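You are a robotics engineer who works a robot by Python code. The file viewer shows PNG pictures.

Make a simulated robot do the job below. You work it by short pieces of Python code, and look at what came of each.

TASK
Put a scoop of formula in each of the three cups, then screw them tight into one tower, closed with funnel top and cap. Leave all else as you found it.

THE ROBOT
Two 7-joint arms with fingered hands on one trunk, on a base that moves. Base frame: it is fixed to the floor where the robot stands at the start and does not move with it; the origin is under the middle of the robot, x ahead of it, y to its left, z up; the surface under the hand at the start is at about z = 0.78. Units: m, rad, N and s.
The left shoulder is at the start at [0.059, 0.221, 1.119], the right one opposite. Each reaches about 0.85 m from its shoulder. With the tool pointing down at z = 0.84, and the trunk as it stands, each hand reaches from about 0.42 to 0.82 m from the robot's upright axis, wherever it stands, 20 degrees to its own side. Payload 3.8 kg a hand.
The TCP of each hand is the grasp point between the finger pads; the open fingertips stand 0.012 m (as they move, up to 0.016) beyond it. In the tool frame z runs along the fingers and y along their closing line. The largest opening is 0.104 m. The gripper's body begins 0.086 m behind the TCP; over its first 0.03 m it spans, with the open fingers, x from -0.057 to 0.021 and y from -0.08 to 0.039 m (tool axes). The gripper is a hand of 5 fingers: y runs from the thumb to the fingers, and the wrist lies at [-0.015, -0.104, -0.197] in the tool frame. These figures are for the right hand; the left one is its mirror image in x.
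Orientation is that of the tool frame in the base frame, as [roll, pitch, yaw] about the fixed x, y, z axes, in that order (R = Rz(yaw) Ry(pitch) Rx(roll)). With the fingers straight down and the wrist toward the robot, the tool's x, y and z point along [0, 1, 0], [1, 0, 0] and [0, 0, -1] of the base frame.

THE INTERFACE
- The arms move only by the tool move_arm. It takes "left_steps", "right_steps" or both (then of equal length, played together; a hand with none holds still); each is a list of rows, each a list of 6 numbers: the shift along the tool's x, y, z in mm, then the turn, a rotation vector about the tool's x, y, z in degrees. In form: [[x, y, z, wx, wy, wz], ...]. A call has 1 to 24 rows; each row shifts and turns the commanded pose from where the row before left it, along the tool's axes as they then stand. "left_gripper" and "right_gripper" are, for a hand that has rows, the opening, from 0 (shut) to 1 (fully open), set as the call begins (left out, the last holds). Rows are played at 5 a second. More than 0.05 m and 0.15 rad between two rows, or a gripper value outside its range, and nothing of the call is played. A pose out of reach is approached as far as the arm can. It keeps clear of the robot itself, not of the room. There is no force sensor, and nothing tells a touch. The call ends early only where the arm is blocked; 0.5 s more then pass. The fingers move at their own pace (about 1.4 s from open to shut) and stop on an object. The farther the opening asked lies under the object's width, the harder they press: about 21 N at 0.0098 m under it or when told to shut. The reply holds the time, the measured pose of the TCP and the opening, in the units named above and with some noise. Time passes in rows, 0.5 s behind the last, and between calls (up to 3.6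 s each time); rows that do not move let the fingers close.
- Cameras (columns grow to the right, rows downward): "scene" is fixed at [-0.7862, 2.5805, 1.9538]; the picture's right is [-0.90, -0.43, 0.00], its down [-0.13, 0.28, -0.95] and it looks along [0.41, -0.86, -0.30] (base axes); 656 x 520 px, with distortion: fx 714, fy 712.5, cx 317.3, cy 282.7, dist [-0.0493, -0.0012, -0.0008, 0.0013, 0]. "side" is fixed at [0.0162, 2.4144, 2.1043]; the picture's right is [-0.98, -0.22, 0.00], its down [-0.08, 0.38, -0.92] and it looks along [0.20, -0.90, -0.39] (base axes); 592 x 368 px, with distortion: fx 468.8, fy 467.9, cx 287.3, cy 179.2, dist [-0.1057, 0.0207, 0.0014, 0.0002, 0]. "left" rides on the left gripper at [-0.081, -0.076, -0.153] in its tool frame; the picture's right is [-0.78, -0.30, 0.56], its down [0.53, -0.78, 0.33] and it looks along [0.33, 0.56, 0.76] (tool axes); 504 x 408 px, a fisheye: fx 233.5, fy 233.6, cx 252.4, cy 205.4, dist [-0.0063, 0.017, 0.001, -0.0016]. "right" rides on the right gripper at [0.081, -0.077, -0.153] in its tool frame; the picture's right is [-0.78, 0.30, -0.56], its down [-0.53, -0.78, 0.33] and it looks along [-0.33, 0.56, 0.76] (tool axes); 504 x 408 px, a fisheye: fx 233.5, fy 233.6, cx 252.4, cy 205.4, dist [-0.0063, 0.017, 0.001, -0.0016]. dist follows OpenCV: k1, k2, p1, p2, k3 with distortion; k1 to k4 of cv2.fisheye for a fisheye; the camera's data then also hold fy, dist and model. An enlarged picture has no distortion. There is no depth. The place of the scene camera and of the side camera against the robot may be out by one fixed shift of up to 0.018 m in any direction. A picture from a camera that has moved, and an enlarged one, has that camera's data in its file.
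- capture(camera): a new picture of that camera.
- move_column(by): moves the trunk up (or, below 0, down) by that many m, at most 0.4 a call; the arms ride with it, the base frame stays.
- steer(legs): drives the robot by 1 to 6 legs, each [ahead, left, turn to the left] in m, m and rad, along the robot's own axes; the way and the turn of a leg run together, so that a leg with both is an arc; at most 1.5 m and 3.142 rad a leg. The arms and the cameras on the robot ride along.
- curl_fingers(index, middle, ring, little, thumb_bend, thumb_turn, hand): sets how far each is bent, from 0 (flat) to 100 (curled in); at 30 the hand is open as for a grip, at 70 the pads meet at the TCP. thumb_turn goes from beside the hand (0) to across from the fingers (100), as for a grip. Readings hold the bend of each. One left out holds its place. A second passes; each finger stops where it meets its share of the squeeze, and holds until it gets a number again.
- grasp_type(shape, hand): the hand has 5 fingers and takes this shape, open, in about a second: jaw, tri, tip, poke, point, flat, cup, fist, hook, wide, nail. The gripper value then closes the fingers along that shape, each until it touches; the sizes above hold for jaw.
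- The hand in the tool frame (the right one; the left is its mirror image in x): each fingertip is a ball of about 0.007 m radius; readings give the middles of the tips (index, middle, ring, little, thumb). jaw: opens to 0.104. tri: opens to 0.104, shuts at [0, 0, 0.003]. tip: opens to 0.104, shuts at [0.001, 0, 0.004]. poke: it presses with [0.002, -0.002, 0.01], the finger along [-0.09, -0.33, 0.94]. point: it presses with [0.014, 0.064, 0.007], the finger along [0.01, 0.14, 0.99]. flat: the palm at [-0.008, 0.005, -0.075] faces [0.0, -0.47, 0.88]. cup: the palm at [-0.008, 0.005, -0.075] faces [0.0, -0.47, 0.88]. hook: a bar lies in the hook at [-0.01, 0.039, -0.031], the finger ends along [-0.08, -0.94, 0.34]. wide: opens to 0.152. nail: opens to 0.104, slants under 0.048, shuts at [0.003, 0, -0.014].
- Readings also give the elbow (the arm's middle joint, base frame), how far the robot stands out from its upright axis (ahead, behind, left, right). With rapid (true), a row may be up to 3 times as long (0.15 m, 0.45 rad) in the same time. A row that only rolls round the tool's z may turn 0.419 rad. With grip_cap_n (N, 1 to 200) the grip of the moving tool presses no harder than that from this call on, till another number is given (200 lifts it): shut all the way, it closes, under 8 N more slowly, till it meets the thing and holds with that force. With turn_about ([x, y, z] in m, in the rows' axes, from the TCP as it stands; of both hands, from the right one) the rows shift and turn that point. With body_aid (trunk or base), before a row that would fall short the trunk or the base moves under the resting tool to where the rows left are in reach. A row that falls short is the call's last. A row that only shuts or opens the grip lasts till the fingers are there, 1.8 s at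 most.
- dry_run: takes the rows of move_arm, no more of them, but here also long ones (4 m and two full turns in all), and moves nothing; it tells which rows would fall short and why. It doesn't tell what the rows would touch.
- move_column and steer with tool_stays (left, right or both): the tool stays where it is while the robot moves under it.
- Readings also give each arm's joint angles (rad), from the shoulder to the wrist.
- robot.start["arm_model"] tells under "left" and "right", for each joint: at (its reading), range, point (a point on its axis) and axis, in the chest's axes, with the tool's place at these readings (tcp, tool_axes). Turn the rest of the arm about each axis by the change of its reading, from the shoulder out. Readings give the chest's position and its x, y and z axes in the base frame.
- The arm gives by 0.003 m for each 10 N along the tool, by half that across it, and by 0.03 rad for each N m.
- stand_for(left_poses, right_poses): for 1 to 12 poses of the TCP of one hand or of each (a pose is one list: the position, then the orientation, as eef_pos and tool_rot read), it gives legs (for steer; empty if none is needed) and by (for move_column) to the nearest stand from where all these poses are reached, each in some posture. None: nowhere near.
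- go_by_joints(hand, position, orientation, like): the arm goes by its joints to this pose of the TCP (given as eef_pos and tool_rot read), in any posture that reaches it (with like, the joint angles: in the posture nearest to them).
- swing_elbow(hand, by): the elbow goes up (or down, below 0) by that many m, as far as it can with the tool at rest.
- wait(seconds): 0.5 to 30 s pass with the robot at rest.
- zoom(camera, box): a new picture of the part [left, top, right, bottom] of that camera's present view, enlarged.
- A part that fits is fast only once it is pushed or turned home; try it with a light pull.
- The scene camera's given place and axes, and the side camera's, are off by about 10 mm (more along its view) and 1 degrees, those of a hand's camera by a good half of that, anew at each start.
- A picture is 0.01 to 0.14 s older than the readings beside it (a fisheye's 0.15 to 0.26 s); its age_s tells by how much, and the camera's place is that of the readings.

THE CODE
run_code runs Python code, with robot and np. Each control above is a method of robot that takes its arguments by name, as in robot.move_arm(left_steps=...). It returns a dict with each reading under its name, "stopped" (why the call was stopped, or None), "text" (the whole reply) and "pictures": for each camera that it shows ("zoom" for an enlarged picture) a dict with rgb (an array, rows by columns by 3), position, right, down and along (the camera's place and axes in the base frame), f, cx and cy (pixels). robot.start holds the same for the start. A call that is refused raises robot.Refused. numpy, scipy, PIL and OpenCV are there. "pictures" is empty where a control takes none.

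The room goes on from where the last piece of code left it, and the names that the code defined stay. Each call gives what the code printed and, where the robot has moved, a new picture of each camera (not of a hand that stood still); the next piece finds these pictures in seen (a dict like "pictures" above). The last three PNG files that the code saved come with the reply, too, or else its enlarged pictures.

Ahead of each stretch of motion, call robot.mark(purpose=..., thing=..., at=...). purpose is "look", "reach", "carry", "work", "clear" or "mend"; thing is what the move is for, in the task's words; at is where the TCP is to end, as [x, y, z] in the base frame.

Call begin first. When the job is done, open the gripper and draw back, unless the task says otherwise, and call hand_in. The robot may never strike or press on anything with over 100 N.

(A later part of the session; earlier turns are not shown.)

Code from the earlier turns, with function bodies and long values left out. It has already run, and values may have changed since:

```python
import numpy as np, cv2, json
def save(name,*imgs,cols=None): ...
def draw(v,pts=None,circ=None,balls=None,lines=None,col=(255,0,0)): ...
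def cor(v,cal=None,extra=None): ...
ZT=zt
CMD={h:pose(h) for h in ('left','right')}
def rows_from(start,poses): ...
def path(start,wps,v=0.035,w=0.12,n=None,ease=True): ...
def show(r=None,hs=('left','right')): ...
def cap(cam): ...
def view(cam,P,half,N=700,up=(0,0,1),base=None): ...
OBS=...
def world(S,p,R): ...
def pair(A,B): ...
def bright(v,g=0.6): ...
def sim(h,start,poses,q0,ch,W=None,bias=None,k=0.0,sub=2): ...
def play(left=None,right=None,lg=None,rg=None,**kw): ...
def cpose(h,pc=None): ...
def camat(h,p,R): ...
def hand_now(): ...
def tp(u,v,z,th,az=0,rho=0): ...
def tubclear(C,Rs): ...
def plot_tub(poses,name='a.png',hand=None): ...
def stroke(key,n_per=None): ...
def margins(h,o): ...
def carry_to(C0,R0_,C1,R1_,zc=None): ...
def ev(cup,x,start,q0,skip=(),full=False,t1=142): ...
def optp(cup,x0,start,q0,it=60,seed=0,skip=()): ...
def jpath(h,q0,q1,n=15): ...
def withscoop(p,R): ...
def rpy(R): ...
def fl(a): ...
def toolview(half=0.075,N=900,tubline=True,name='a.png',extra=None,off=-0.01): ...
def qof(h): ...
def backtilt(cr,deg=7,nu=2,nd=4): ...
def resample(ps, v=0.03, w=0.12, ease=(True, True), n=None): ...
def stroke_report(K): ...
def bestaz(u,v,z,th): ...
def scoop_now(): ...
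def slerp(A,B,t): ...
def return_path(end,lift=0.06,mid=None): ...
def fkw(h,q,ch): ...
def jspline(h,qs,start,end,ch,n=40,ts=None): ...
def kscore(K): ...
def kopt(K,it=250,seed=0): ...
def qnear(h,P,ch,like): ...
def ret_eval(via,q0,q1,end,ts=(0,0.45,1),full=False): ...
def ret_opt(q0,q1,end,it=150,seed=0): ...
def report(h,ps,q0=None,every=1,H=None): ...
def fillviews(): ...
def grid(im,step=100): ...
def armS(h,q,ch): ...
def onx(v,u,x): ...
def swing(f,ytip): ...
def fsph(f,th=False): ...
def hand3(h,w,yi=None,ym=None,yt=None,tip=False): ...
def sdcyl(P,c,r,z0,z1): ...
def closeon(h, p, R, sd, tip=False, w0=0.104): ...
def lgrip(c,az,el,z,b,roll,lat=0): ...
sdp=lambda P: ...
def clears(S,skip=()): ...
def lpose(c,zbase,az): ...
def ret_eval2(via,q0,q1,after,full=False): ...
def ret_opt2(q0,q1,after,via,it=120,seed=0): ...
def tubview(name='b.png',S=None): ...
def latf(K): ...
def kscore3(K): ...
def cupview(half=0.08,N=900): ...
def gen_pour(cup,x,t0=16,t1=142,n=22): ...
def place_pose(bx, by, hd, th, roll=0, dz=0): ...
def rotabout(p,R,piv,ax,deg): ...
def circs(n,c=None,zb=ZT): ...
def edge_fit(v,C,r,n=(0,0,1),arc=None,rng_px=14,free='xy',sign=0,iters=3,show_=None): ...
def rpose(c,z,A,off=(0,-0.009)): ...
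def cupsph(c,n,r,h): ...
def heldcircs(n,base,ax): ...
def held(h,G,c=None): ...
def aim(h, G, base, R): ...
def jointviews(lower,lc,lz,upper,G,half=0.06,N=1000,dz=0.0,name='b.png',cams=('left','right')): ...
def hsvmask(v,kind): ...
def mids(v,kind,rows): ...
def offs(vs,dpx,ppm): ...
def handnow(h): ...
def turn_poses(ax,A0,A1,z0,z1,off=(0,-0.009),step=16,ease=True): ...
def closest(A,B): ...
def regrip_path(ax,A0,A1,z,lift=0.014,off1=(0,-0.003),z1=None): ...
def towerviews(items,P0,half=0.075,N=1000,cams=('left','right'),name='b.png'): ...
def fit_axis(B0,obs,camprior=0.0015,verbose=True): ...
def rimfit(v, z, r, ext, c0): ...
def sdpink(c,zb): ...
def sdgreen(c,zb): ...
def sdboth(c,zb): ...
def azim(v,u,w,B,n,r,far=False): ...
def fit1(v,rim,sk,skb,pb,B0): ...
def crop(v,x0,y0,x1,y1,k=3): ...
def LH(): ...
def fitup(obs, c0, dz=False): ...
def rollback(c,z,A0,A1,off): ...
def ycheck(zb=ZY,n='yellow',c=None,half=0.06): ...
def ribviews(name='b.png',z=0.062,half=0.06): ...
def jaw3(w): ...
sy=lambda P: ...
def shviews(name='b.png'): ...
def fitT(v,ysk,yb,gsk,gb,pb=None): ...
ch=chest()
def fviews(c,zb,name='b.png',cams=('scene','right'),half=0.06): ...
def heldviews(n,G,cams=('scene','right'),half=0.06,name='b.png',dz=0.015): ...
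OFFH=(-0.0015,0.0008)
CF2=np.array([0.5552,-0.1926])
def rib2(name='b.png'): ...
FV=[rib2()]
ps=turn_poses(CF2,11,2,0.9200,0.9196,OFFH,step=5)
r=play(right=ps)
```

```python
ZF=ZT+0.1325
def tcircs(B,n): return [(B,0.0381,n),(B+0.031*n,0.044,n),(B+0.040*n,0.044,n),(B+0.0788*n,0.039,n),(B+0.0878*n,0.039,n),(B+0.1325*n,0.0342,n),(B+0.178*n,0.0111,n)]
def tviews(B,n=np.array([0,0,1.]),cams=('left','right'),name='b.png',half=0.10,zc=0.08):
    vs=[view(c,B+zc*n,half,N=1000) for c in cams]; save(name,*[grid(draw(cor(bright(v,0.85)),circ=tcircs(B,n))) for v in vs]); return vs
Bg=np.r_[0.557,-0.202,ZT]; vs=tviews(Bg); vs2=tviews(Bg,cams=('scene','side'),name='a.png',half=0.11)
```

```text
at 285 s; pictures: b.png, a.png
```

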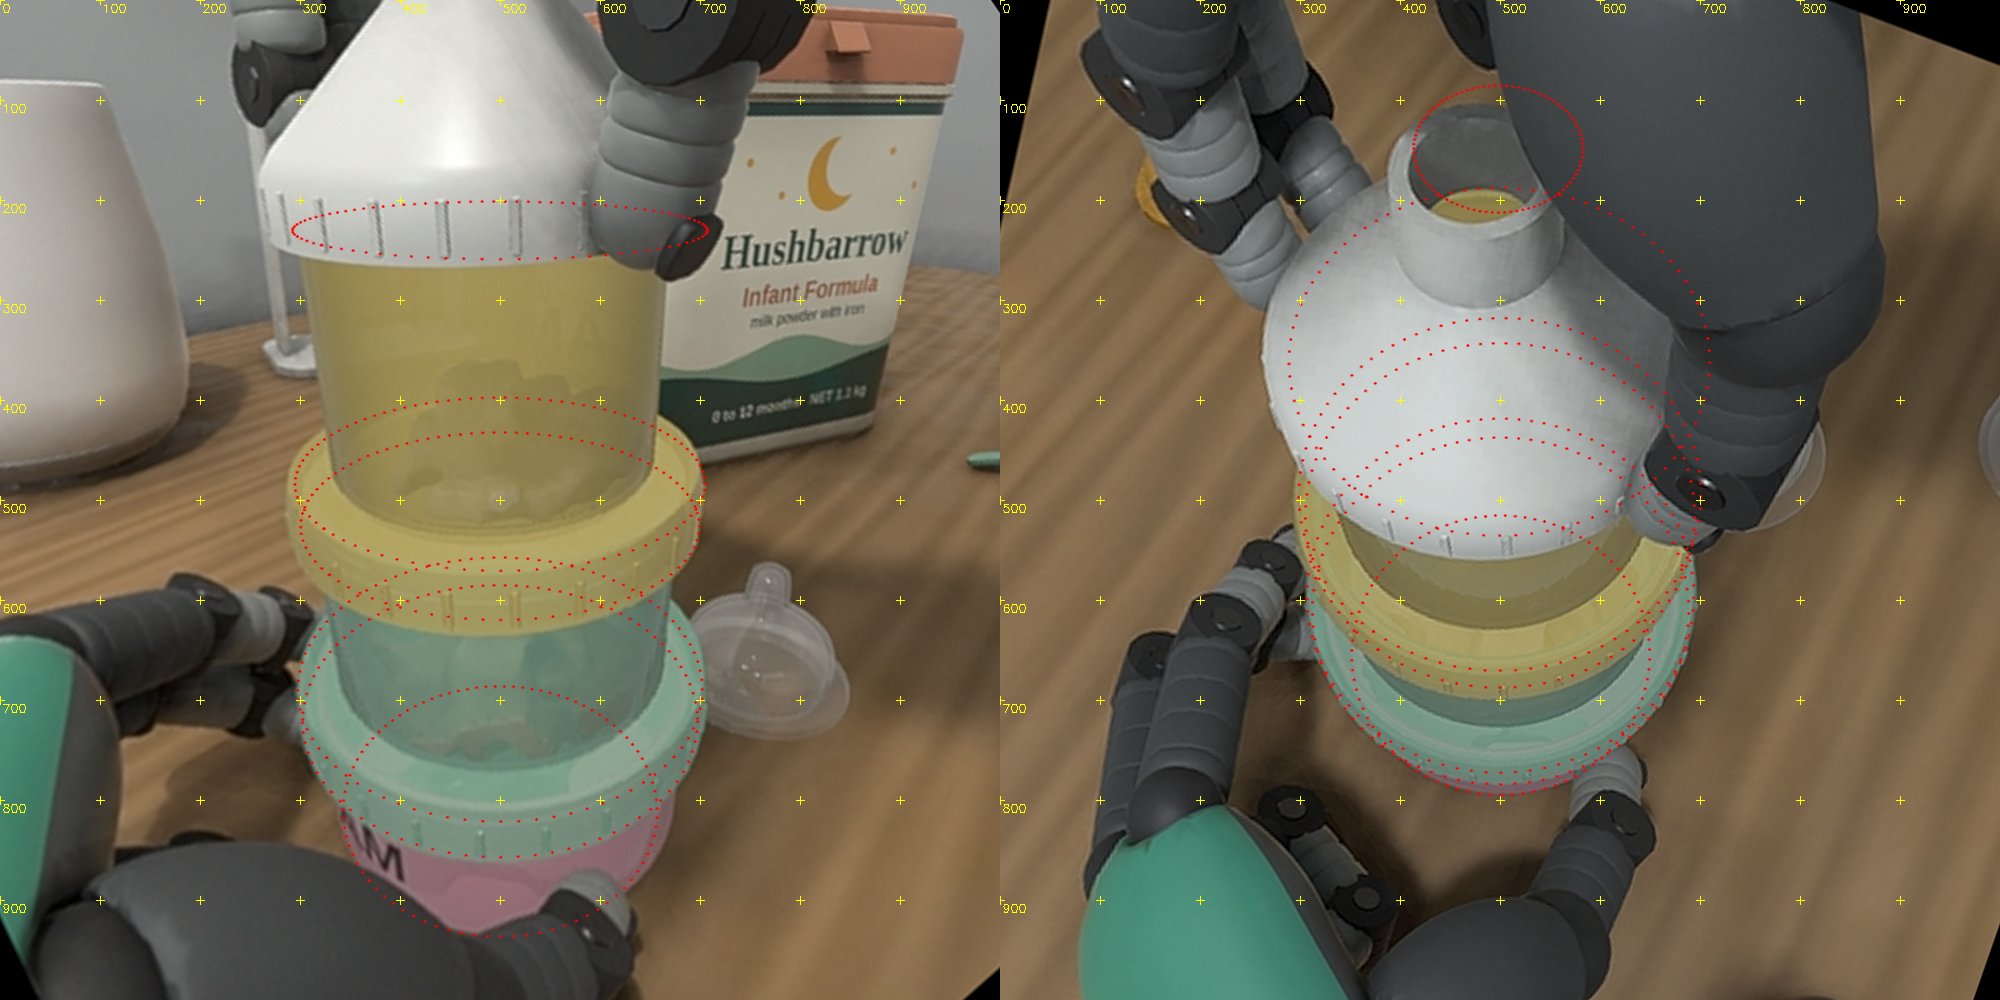

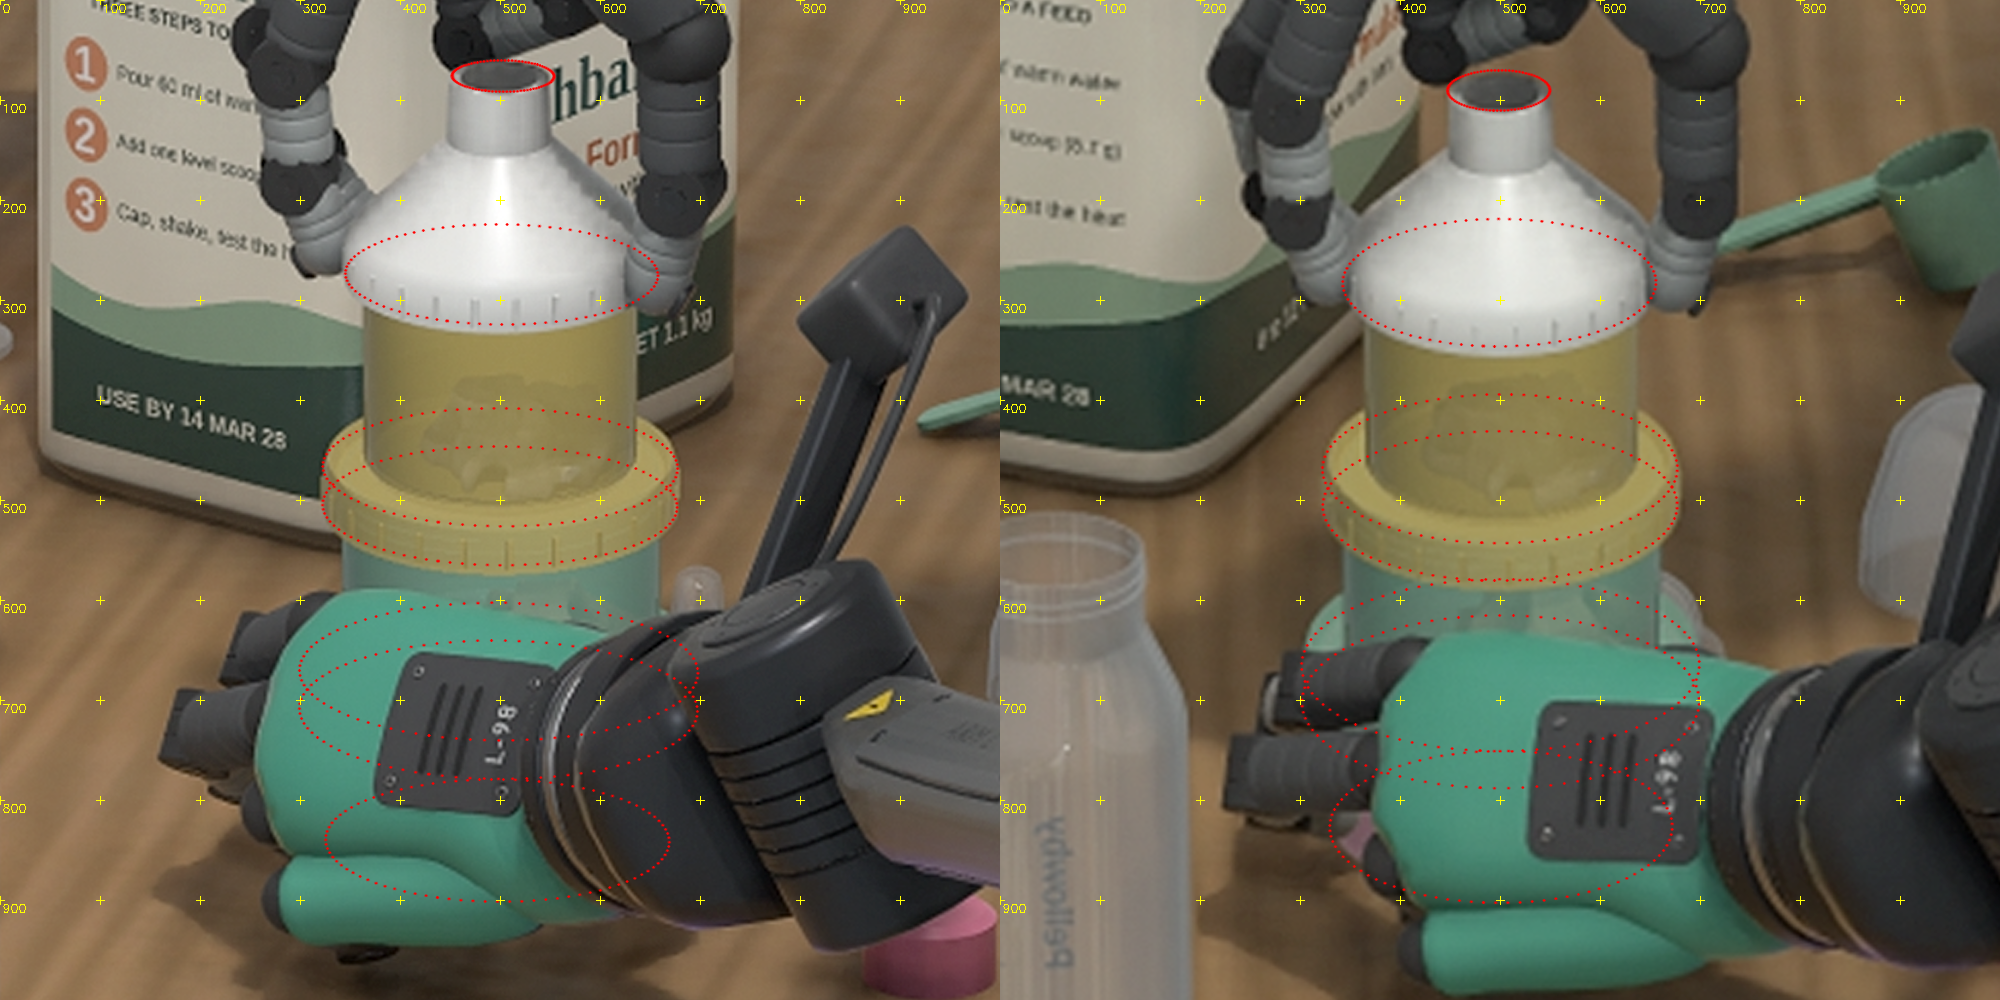

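```python
ob=[(vs[0],0.1325,0.0342,[None,None,None,268]),(vs[0],0.140,0.0342,[258,None,None,None]),(vs[0],0.0878,0.039,[287,701,None,None]),(vs[0],0.0788,0.039,[None,None,None,636]),(vs[0],0.040,0.044,[299,708,None,None]),(vs[0],0.031,0.044,[None,None,None,862]),
    (vs[1],0.178,0.0111,[387,None,103,237]),(vs[1],0.140,0.0342,[262,None,None,None]),(vs[1],0.1325,0.0342,[None,None,None,561]),(vs[1],0.0788,0.039,[None,None,None,700]),(vs[1],0.040,0.044,[None,697,None,None]),(vs[1],0.031,0.044,[None,None,None,784]),(vs[1],0,0.0381,[None,None,None,795])]
B,n=fit_axis(Bg,ob); print('top',B+0.137*n); print(cpose('right')[0],cpose('left')[0],CMD['right'][0],CMD['left'][0])
teat=OBS['teat1']; print('teat gap',teat(np.array([[B[0],B[1],ZT+0.02]]))-0.044)
```

```text
res [ 0.4  1.  -0.8  0.8 -1.9 -0.2 -0.9  1.3 -0.7 -0.   1.   0.2 -0.5 -0.4  0.6  1.7 -1.6] cam [-0.  -0.2 -1.1  0.   0.2  1.1]
base [ 0.5559 -0.2032  0.7818] lean deg [-0.3  2.6]
top [ 0.5552 -0.197   0.9187]
[ 0.5549 -0.1943  0.924 ] [ 0.5496 -0.1805  0.8006] [ 0.5543 -0.1911  0.9196] [ 0.5522 -0.1809  0.8015]
teat gap [0.0141]
at 285 s; pictures: none, as the robot has not moved
```

```python
robot.mark(purpose='mend',thing='tower crept out of the left hand: set it back deep between the fingers',at=[0.551,-0.183,0.922])
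r=play(left=[CMD['left']],lg=0.97)
CK=np.array([0.5512,-0.1820])
ps=path(CMD['right'],[rpose(CF2,0.9255,6,OFFH),rpose((CF2+CK)/2,0.9262,26,OFFH),rpose(CK,0.9245,42,OFFH),rpose(CK,0.9208,45,OFFH)],v=0.008,w=0.13)
print(np.round(rows_from(CMD['right'],ps),1))
r=play(right=ps); show(r); print(r['right_fingertips'],r['left_fingertips'])
Bg=np.r_[0.5505,-0.1845,ZT]; vs=tviews(Bg)
```

```text
[[-0.1 -0.  -3.4  0.   0.  -1.8]
 [ 0.1 -0.1 -2.7  0.   0.  -4. ]
 [ 1.2 -0.4 -0.3  0.   0.  -6.1]
 [ 2.  -0.4 -0.2  0.   0.  -6.1]
 [ 2.1 -0.2 -0.   0.   0.  -6.1]
 [ 2.4  0.1  0.2  0.   0.  -6.1]
 [ 2.3  0.3  0.7  0.   0.  -6.1]
 [ 0.6  0.1  1.4  0.   0.  -4.7]
 [-0.  -0.1  3.1  0.   0.  -2.1]]
t 288.9 stopped None chest [0.0975, -0.2093, 1.2312]
left [ 0.5507 -0.1811  0.8017] err mm [-1.5 -0.2  0.2] deg [-0.1 -0.   0.4] w 0.1014 bend [31.0, 31.0, 95.0, 96.0, 30.0, 97.0] q [0.106, 0.689, -0.819, 1.796, -0.646, -0.262, 2.302] elbow [0.1768, 0.1775, 0.9913]
right [ 0.5505 -0.1846  0.9239] err mm [ 0.9 -3.1  3.1] deg [-0.3 -0.  -0.4] w 0.0597 bend [47.0, 47.0, 100.0, 100.0, 48.0, 99.0] q [1.482, 0.585, -1.717, 1.922, 0.937, -0.885, 0.749] elbow [0.3849, -0.5739, 1.1843]
[[0.0079, 0.0374, 0.0042], [-0.0093, 0.0369, 0.0034], [-0.0265, -0.0038, -0.065], [-0.0368, -0.0054, -0.0709], [0.001, -0.0392, 0.0028]] [[-0.0083, 0.0553, 0.0039], [0.0086, 0.0561, 0.0037], [0.0247, -0.0071, -0.055], [0.0374, -0.0081, -0.0621], [0.0006, -0.0587, 0.0024]]
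at 289 s; pictures: scene, right, left, side, b.png
```

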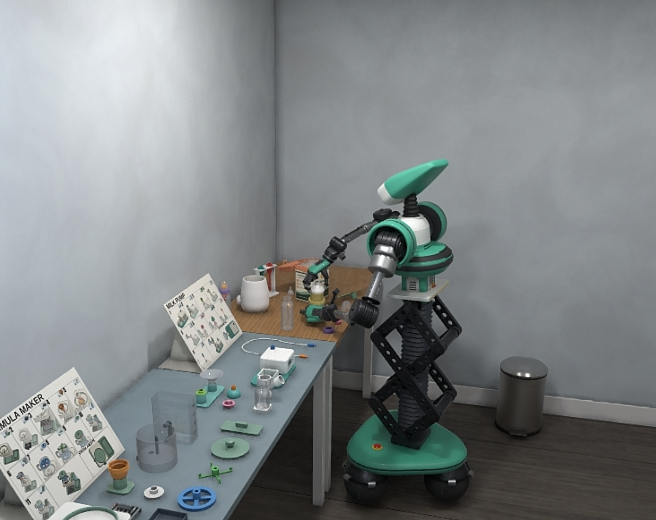

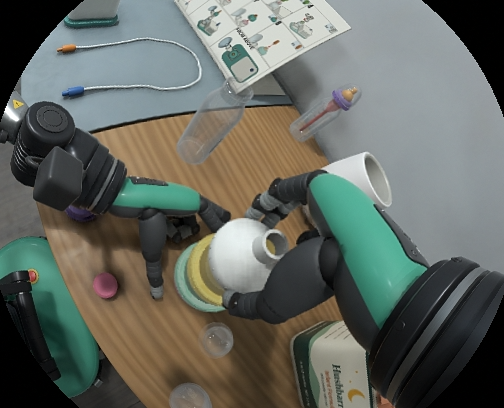

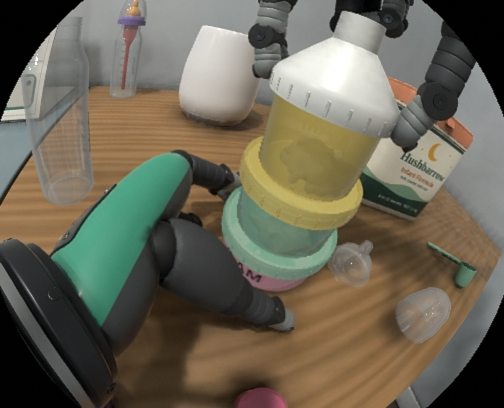

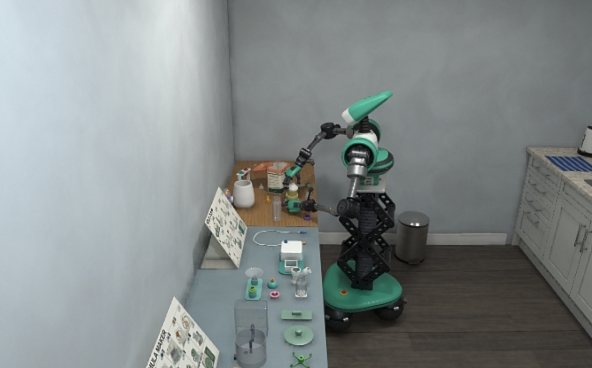

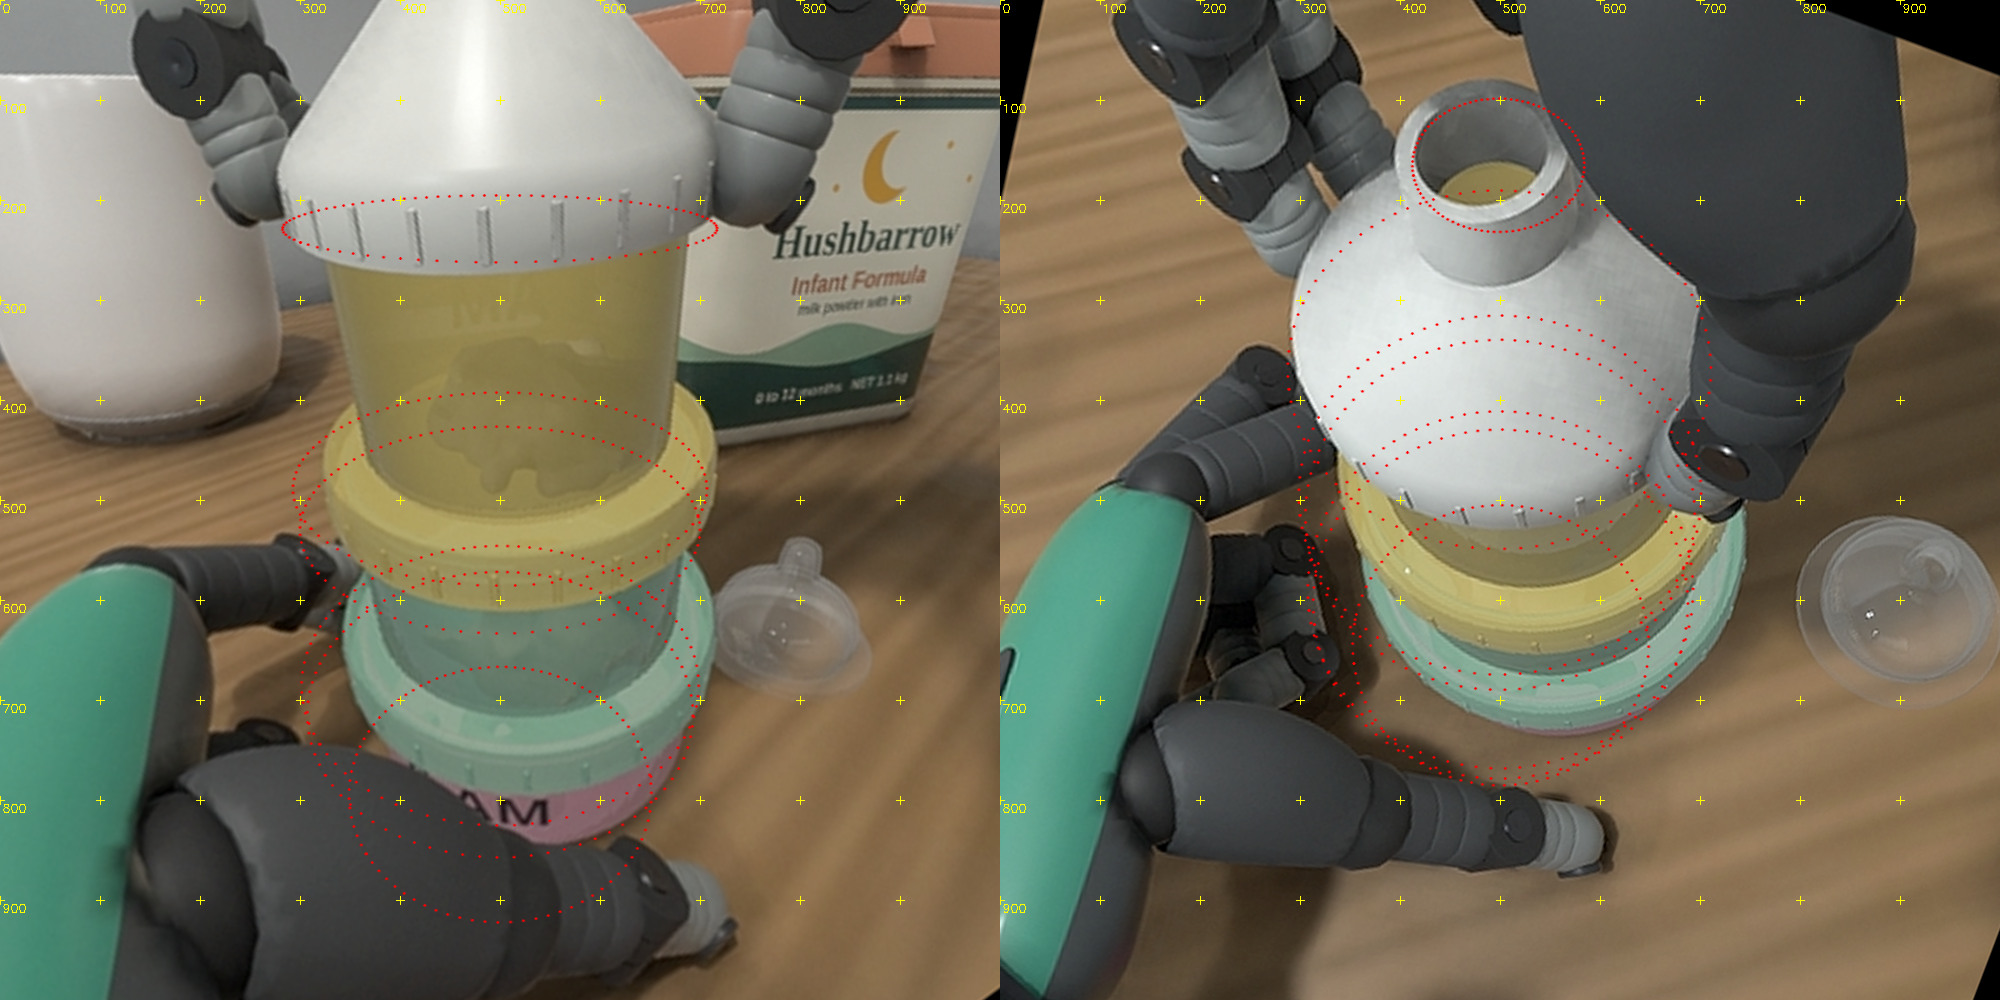

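```python
ob=[(vs[0],0.1325,0.0342,[None,None,None,274]),(vs[0],0.140,0.0342,[277,715,None,None]),(vs[0],0.0878,0.039,[323,718,None,None]),(vs[0],0.0788,0.039,[None,None,None,611]),(vs[0],0.040,0.044,[343,718,None,None]),(vs[0],0.031,0.044,[None,None,None,797]),(vs[0],0,0.0381,[None,None,None,844]),
    (vs[1],0.178,0.0111,[394,570,79,221]),(vs[1],0.140,0.0342,[290,None,None,None]),(vs[1],0.1325,0.0342,[None,None,None,529]),(vs[1],0.0788,0.039,[None,None,None,654]),(vs[1],0.040,0.044,[362,747,None,None]),(vs[1],0.031,0.044,[None,None,None,731])]
B,n=fit_axis(np.r_[0.563,-0.2,ZT+0.005],ob); print('top',B+0.137*n); print(cpose('right')[0],CMD['right'][0])
d=n[:2]/np.linalg.norm(n[:2]); tilt=np.arccos(n[2]); edge=B+0.0381*np.r_[d*np.cos(tilt),-np.sin(tilt)]; print('edge',edge,'tilt',np.degrees(tilt),'upright axis',edge[:2]-0.0381*d)
vs2=tviews(B,n,cams=('scene','side'),name='a.png',half=0.11); vs=tviews(B,n)
```

```text
res [ 0.5  0.9  2.9 -0.9 -1.4 -2.3  0.4 -2.3 -0.6  2.3 -1.1 -1.9 -0.1  0.4  0.8 -0.4 -0.3  1.4  0.8  0.6] cam [-0.1  0.4 -0.8  0.1 -0.4  0.8]
base [ 0.5611 -0.2016  0.7837] lean deg [-3.5  6.5]
top [ 0.5528 -0.1861  0.9195]
[ 0.5511 -0.1841  0.9247] [ 0.5496 -0.1815  0.9208]
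edge [ 0.5433 -0.1683  0.7788] tilt 7.3742025997626515 upright axis [ 0.5612 -0.2019]
at 289 s; pictures: a.png, b.png
```

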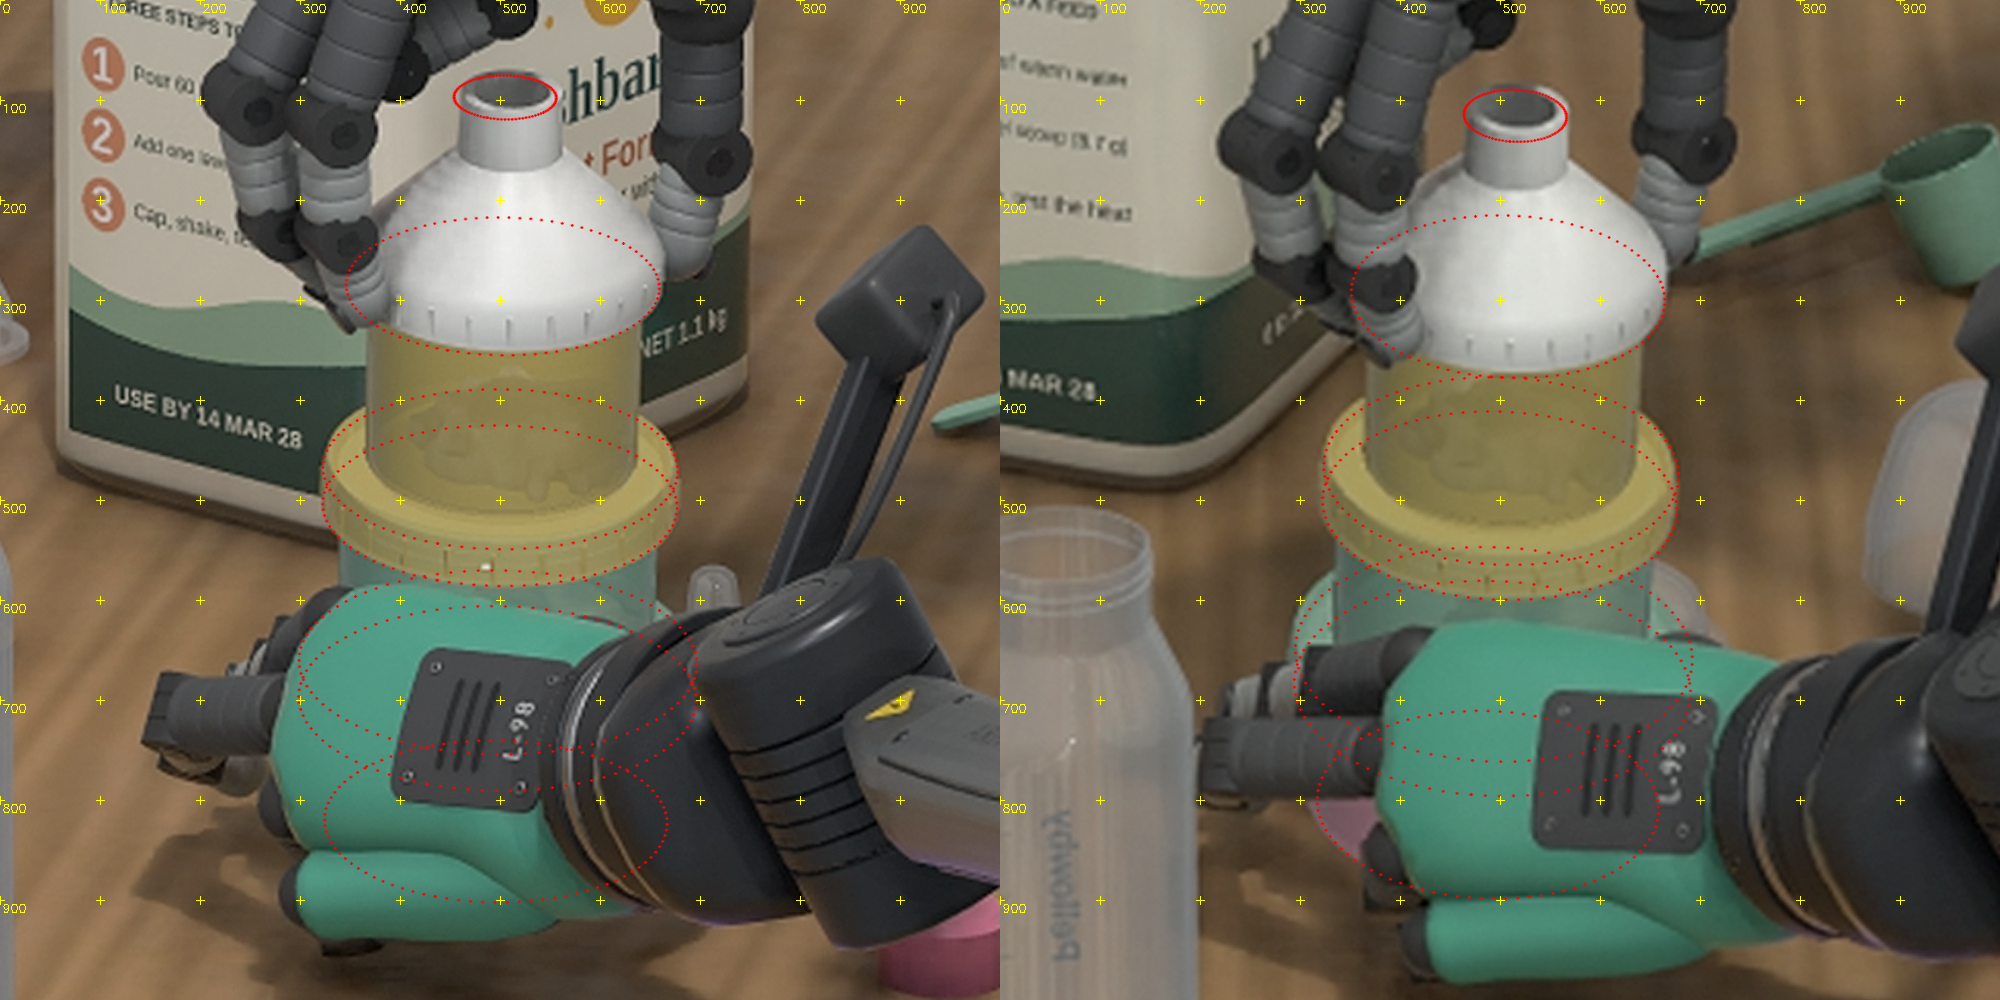

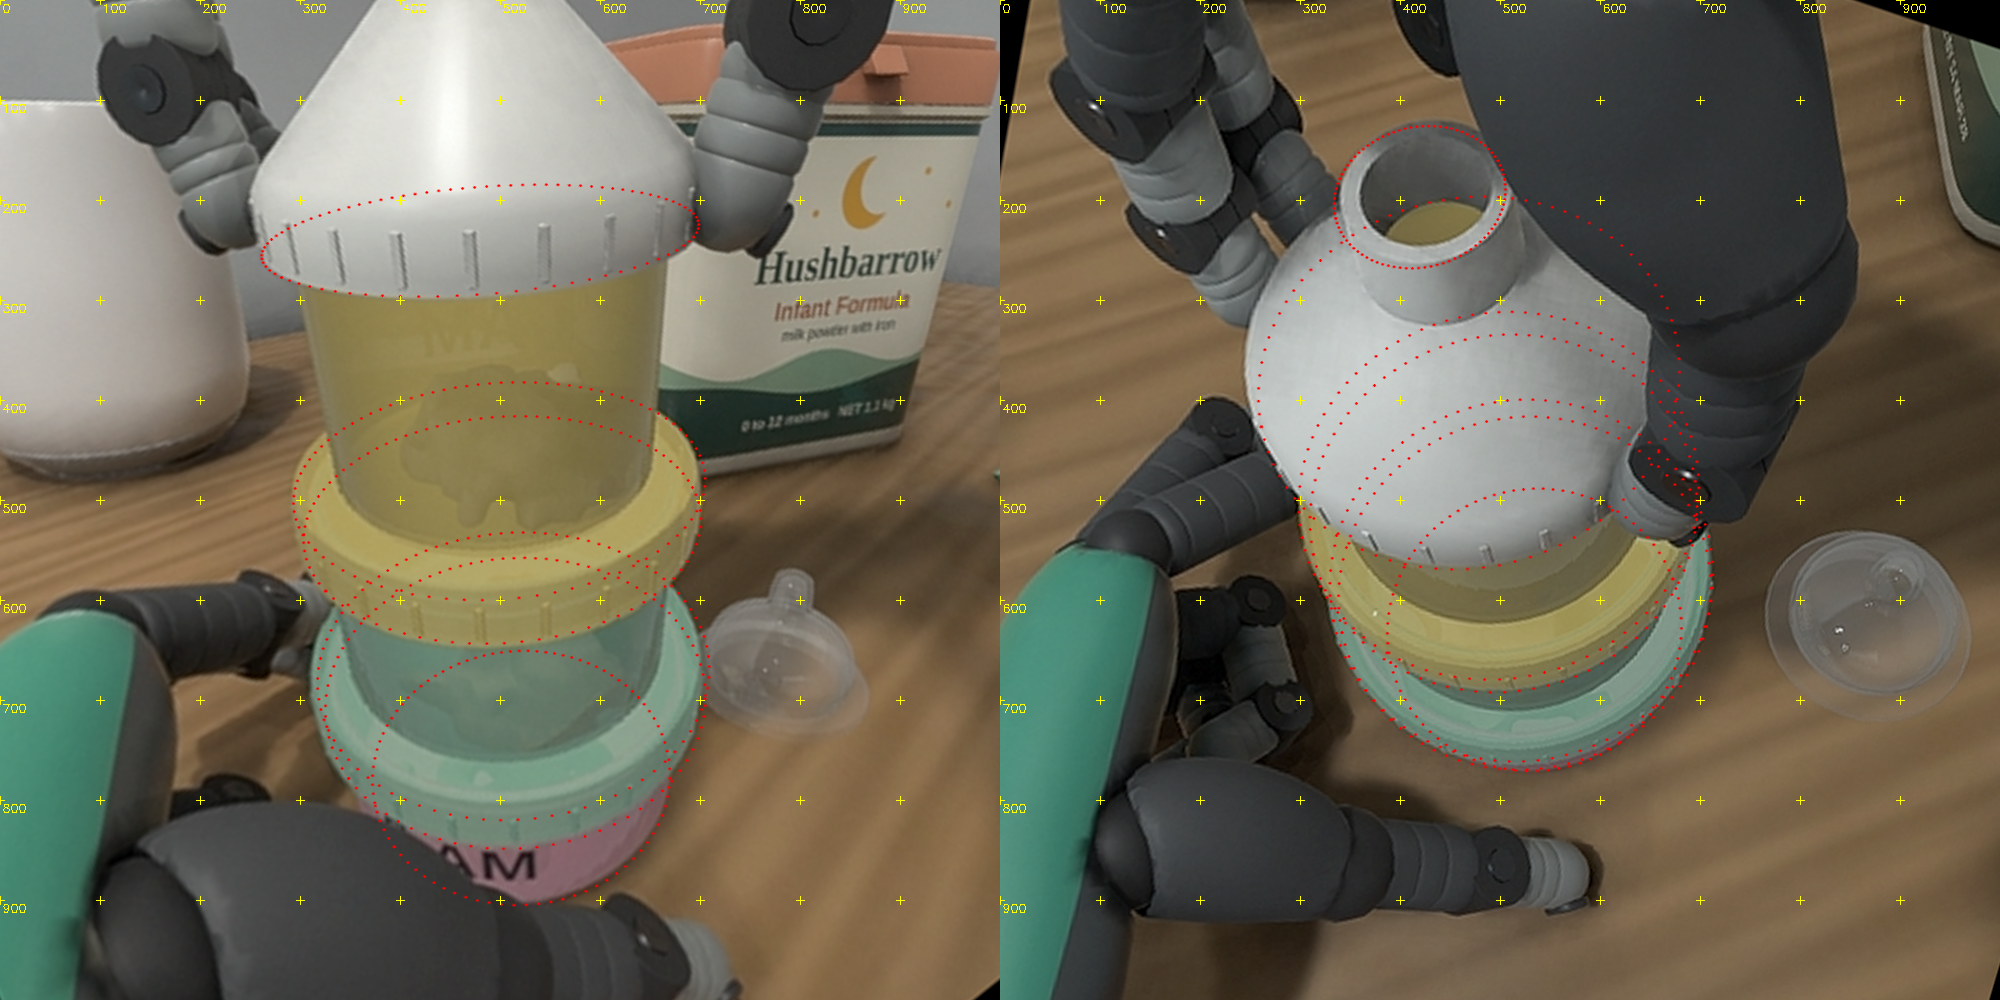

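```python
C3=np.array([0.5620,-0.2020]); OBS.pop('tower',None)
p,R=CMD['right']; pr=path(CMD['right'],[(p+[0.0092,-0.0160,-0.0008],R)],n=5)
pl=path(CMD['left'],[lgrip(C3,-72,33,0.022,0.021,10,lat=0.001),lgrip(C3,-72,33,0.022,0.011,10,lat=0.003),lgrip(C3,-72,33,0.0215,0.0025,10,lat=0.002)],n=7)
H=hand3('left',0.101); sb=sdboth(C3,ZT); o=sim('left',None,pl,qof('left'),ch)
for i,a in enumerate(pl):
    W=world(H,*a); print(np.round(a[0],4),round((sb(W[:,:3])-W[:,3]).min()*1e3,1),clears(W),round(pair(W,world(handnow('right'),*pr[min(i,4)]))*1e3),clears(armS('left',o[i,:7],ch))[:1])
r=play(left=pl,right=pr); show(r); print(r['left_fingertips'],r['right_fingertips'])
vs=tviews(np.r_[C3,ZT])
```

```text
[ 0.5541 -0.1811  0.8018] 3.5 [('table', 3), ('purple', 20), ('cap', 30)] 47 [('purple', 40)]
[ 0.557 -0.182  0.802] 5.7 [('table', 3), ('purple', 21), ('cap', 33)] 48 [('purple', 40)]
[ 0.5595 -0.1853  0.802 ] 6.5 [('table', 3), ('purple', 21), ('cap', 36)] 49 [('purple', 40)]
[ 0.5612 -0.1898  0.802 ] 6.5 [('table', 3), ('purple', 22), ('cap', 38)] 48 [('purple', 40)]
[ 0.5623 -0.1939  0.8019] 6.0 [('table', 3), ('purple', 23), ('cap', 40)] 47 [('purple', 40)]
[ 0.563  -0.1973  0.8017] 3.5 [('table', 3), ('purple', 24), ('cap', 42)] 45 [('purple', 39)]
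[ 0.5631 -0.199   0.8015] 2.5 [('table', 2), ('purple', 24), ('cap', 42)] 44 [('purple', 39)]
t 291.2 stopped None chest [0.0975, -0.2094, 1.2314]
left [ 0.5624 -0.1994  0.8008] err mm [-0.7 -0.4 -0.7] deg [-0.1  0.1  0.2] w 0.0998 bend [32.0, 31.0, 95.0, 96.0, 31.0, 97.0] q [0.182, 0.651, -0.885, 1.752, -0.637, -0.291, 2.309] elbow [0.1944, 0.1671, 0.9846]
right [ 0.5594 -0.1987  0.9196] err mm [ 0.6 -1.2 -0.4] deg [ 0.1 -0.1 -0.2] w 0.0605 bend [47.0, 47.0, 100.0, 100.0, 47.0, 100.0] q [1.489, 0.627, -1.731, 1.915, 0.963, -0.841, 0.703] elbow [0.3819, -0.5849, 1.1876]
[[-0.0088, 0.0559, 0.0029], [0.0086, 0.0561, 0.0037], [0.0247, -0.0071, -0.055], [0.0374, -0.0081, -0.0621], [0.0006, -0.0587, 0.0024]] [[0.0088, 0.0357, 0.004], [-0.0091, 0.0369, 0.0036], [-0.0265, -0.0038, -0.065], [-0.0368, -0.0054, -0.0709], [-0.0009, -0.0386, 0.0028]]
at 291 s; pictures: scene, right, left, side, b.png
```

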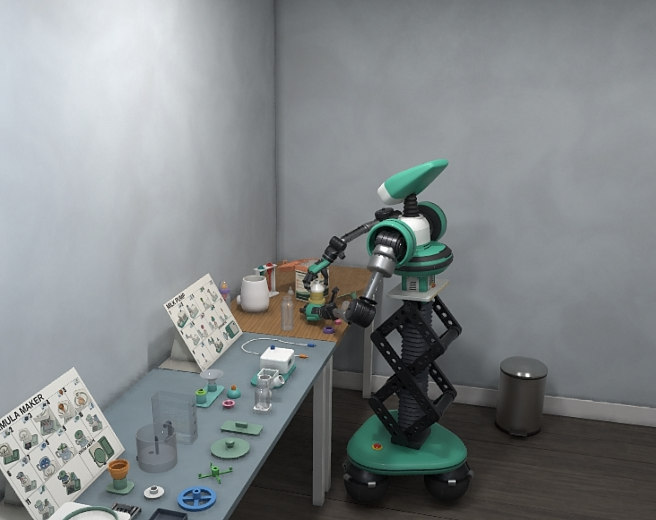

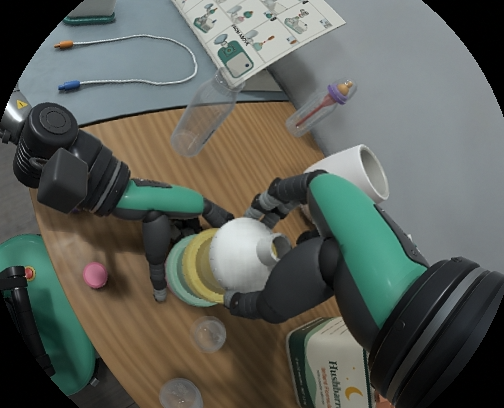

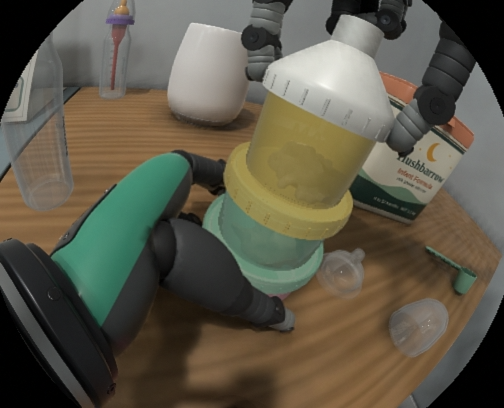

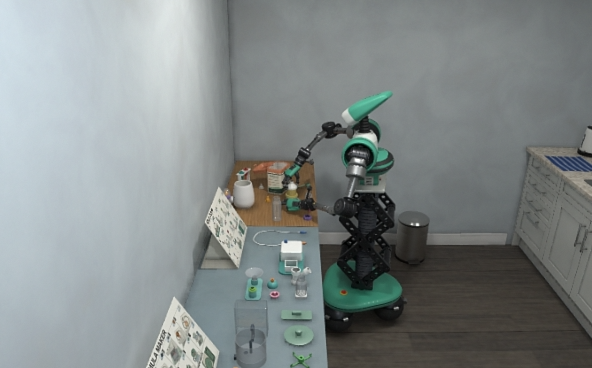

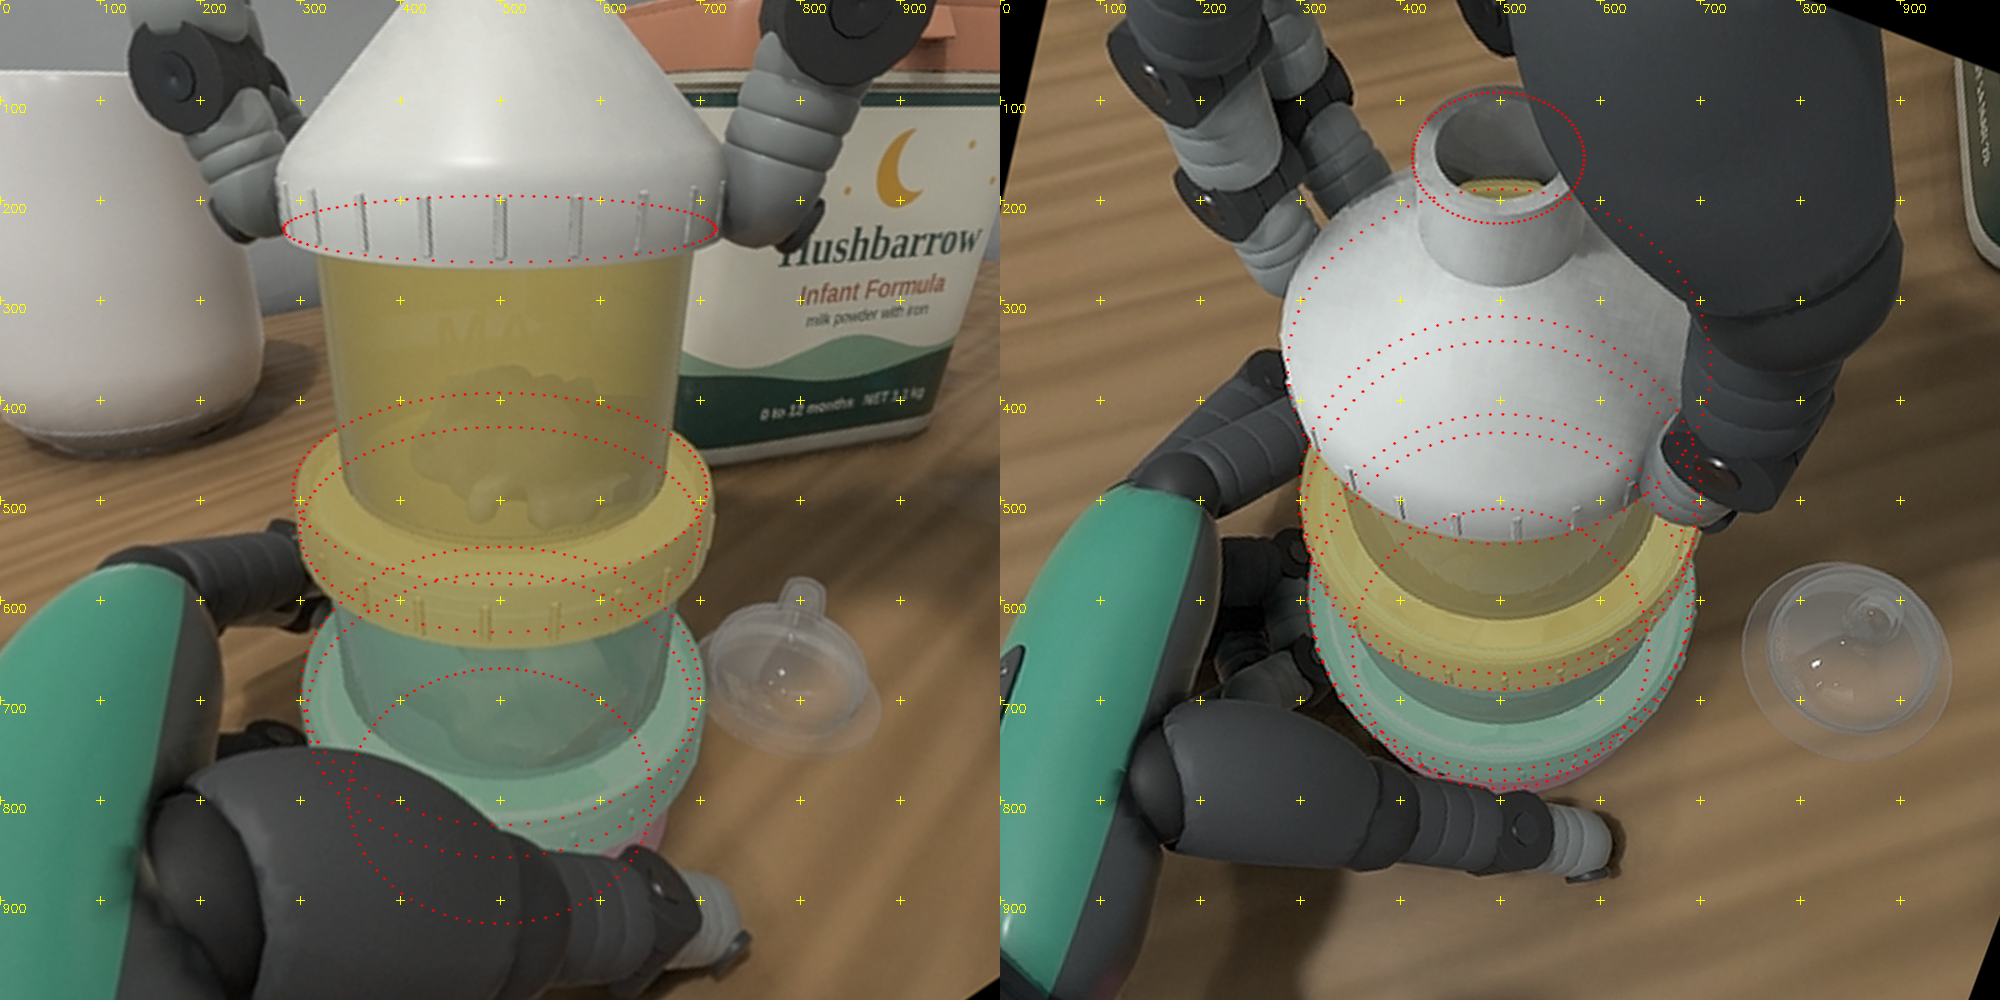

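```python
show()
C2=C3.copy(); CTop=C3.copy()
vs=[view(c,np.r_[C3,ZT+0.09],0.13,N=900) for c in ('scene','side','left','right')]
save('a.png',*[bright(v,0.85) for v in vs],cols=2)
save('c.png',cap('left'),cap('right'),cap('scene'))
```

```text
t 291.2 stopped None chest [0.0975, -0.2094, 1.2314]
left [ 0.5624 -0.1994  0.8008] err mm [-0.7 -0.4 -0.7] deg [-0.1  0.1  0.2] w 0.0998 bend [32.0, 31.0, 95.0, 96.0, 31.0, 97.0] q [0.182, 0.651, -0.885, 1.752, -0.637, -0.291, 2.309] elbow [0.1944, 0.1671, 0.9846]
right [ 0.5594 -0.1987  0.9196] err mm [ 0.6 -1.2 -0.4] deg [ 0.1 -0.1 -0.2] w 0.0605 bend [47.0, 47.0, 100.0, 100.0, 47.0, 100.0] q [1.489, 0.627, -1.731, 1.915, 0.963, -0.841, 0.703] elbow [0.3819, -0.5849, 1.1876]
at 291 s; pictures: a.png, c.png
```

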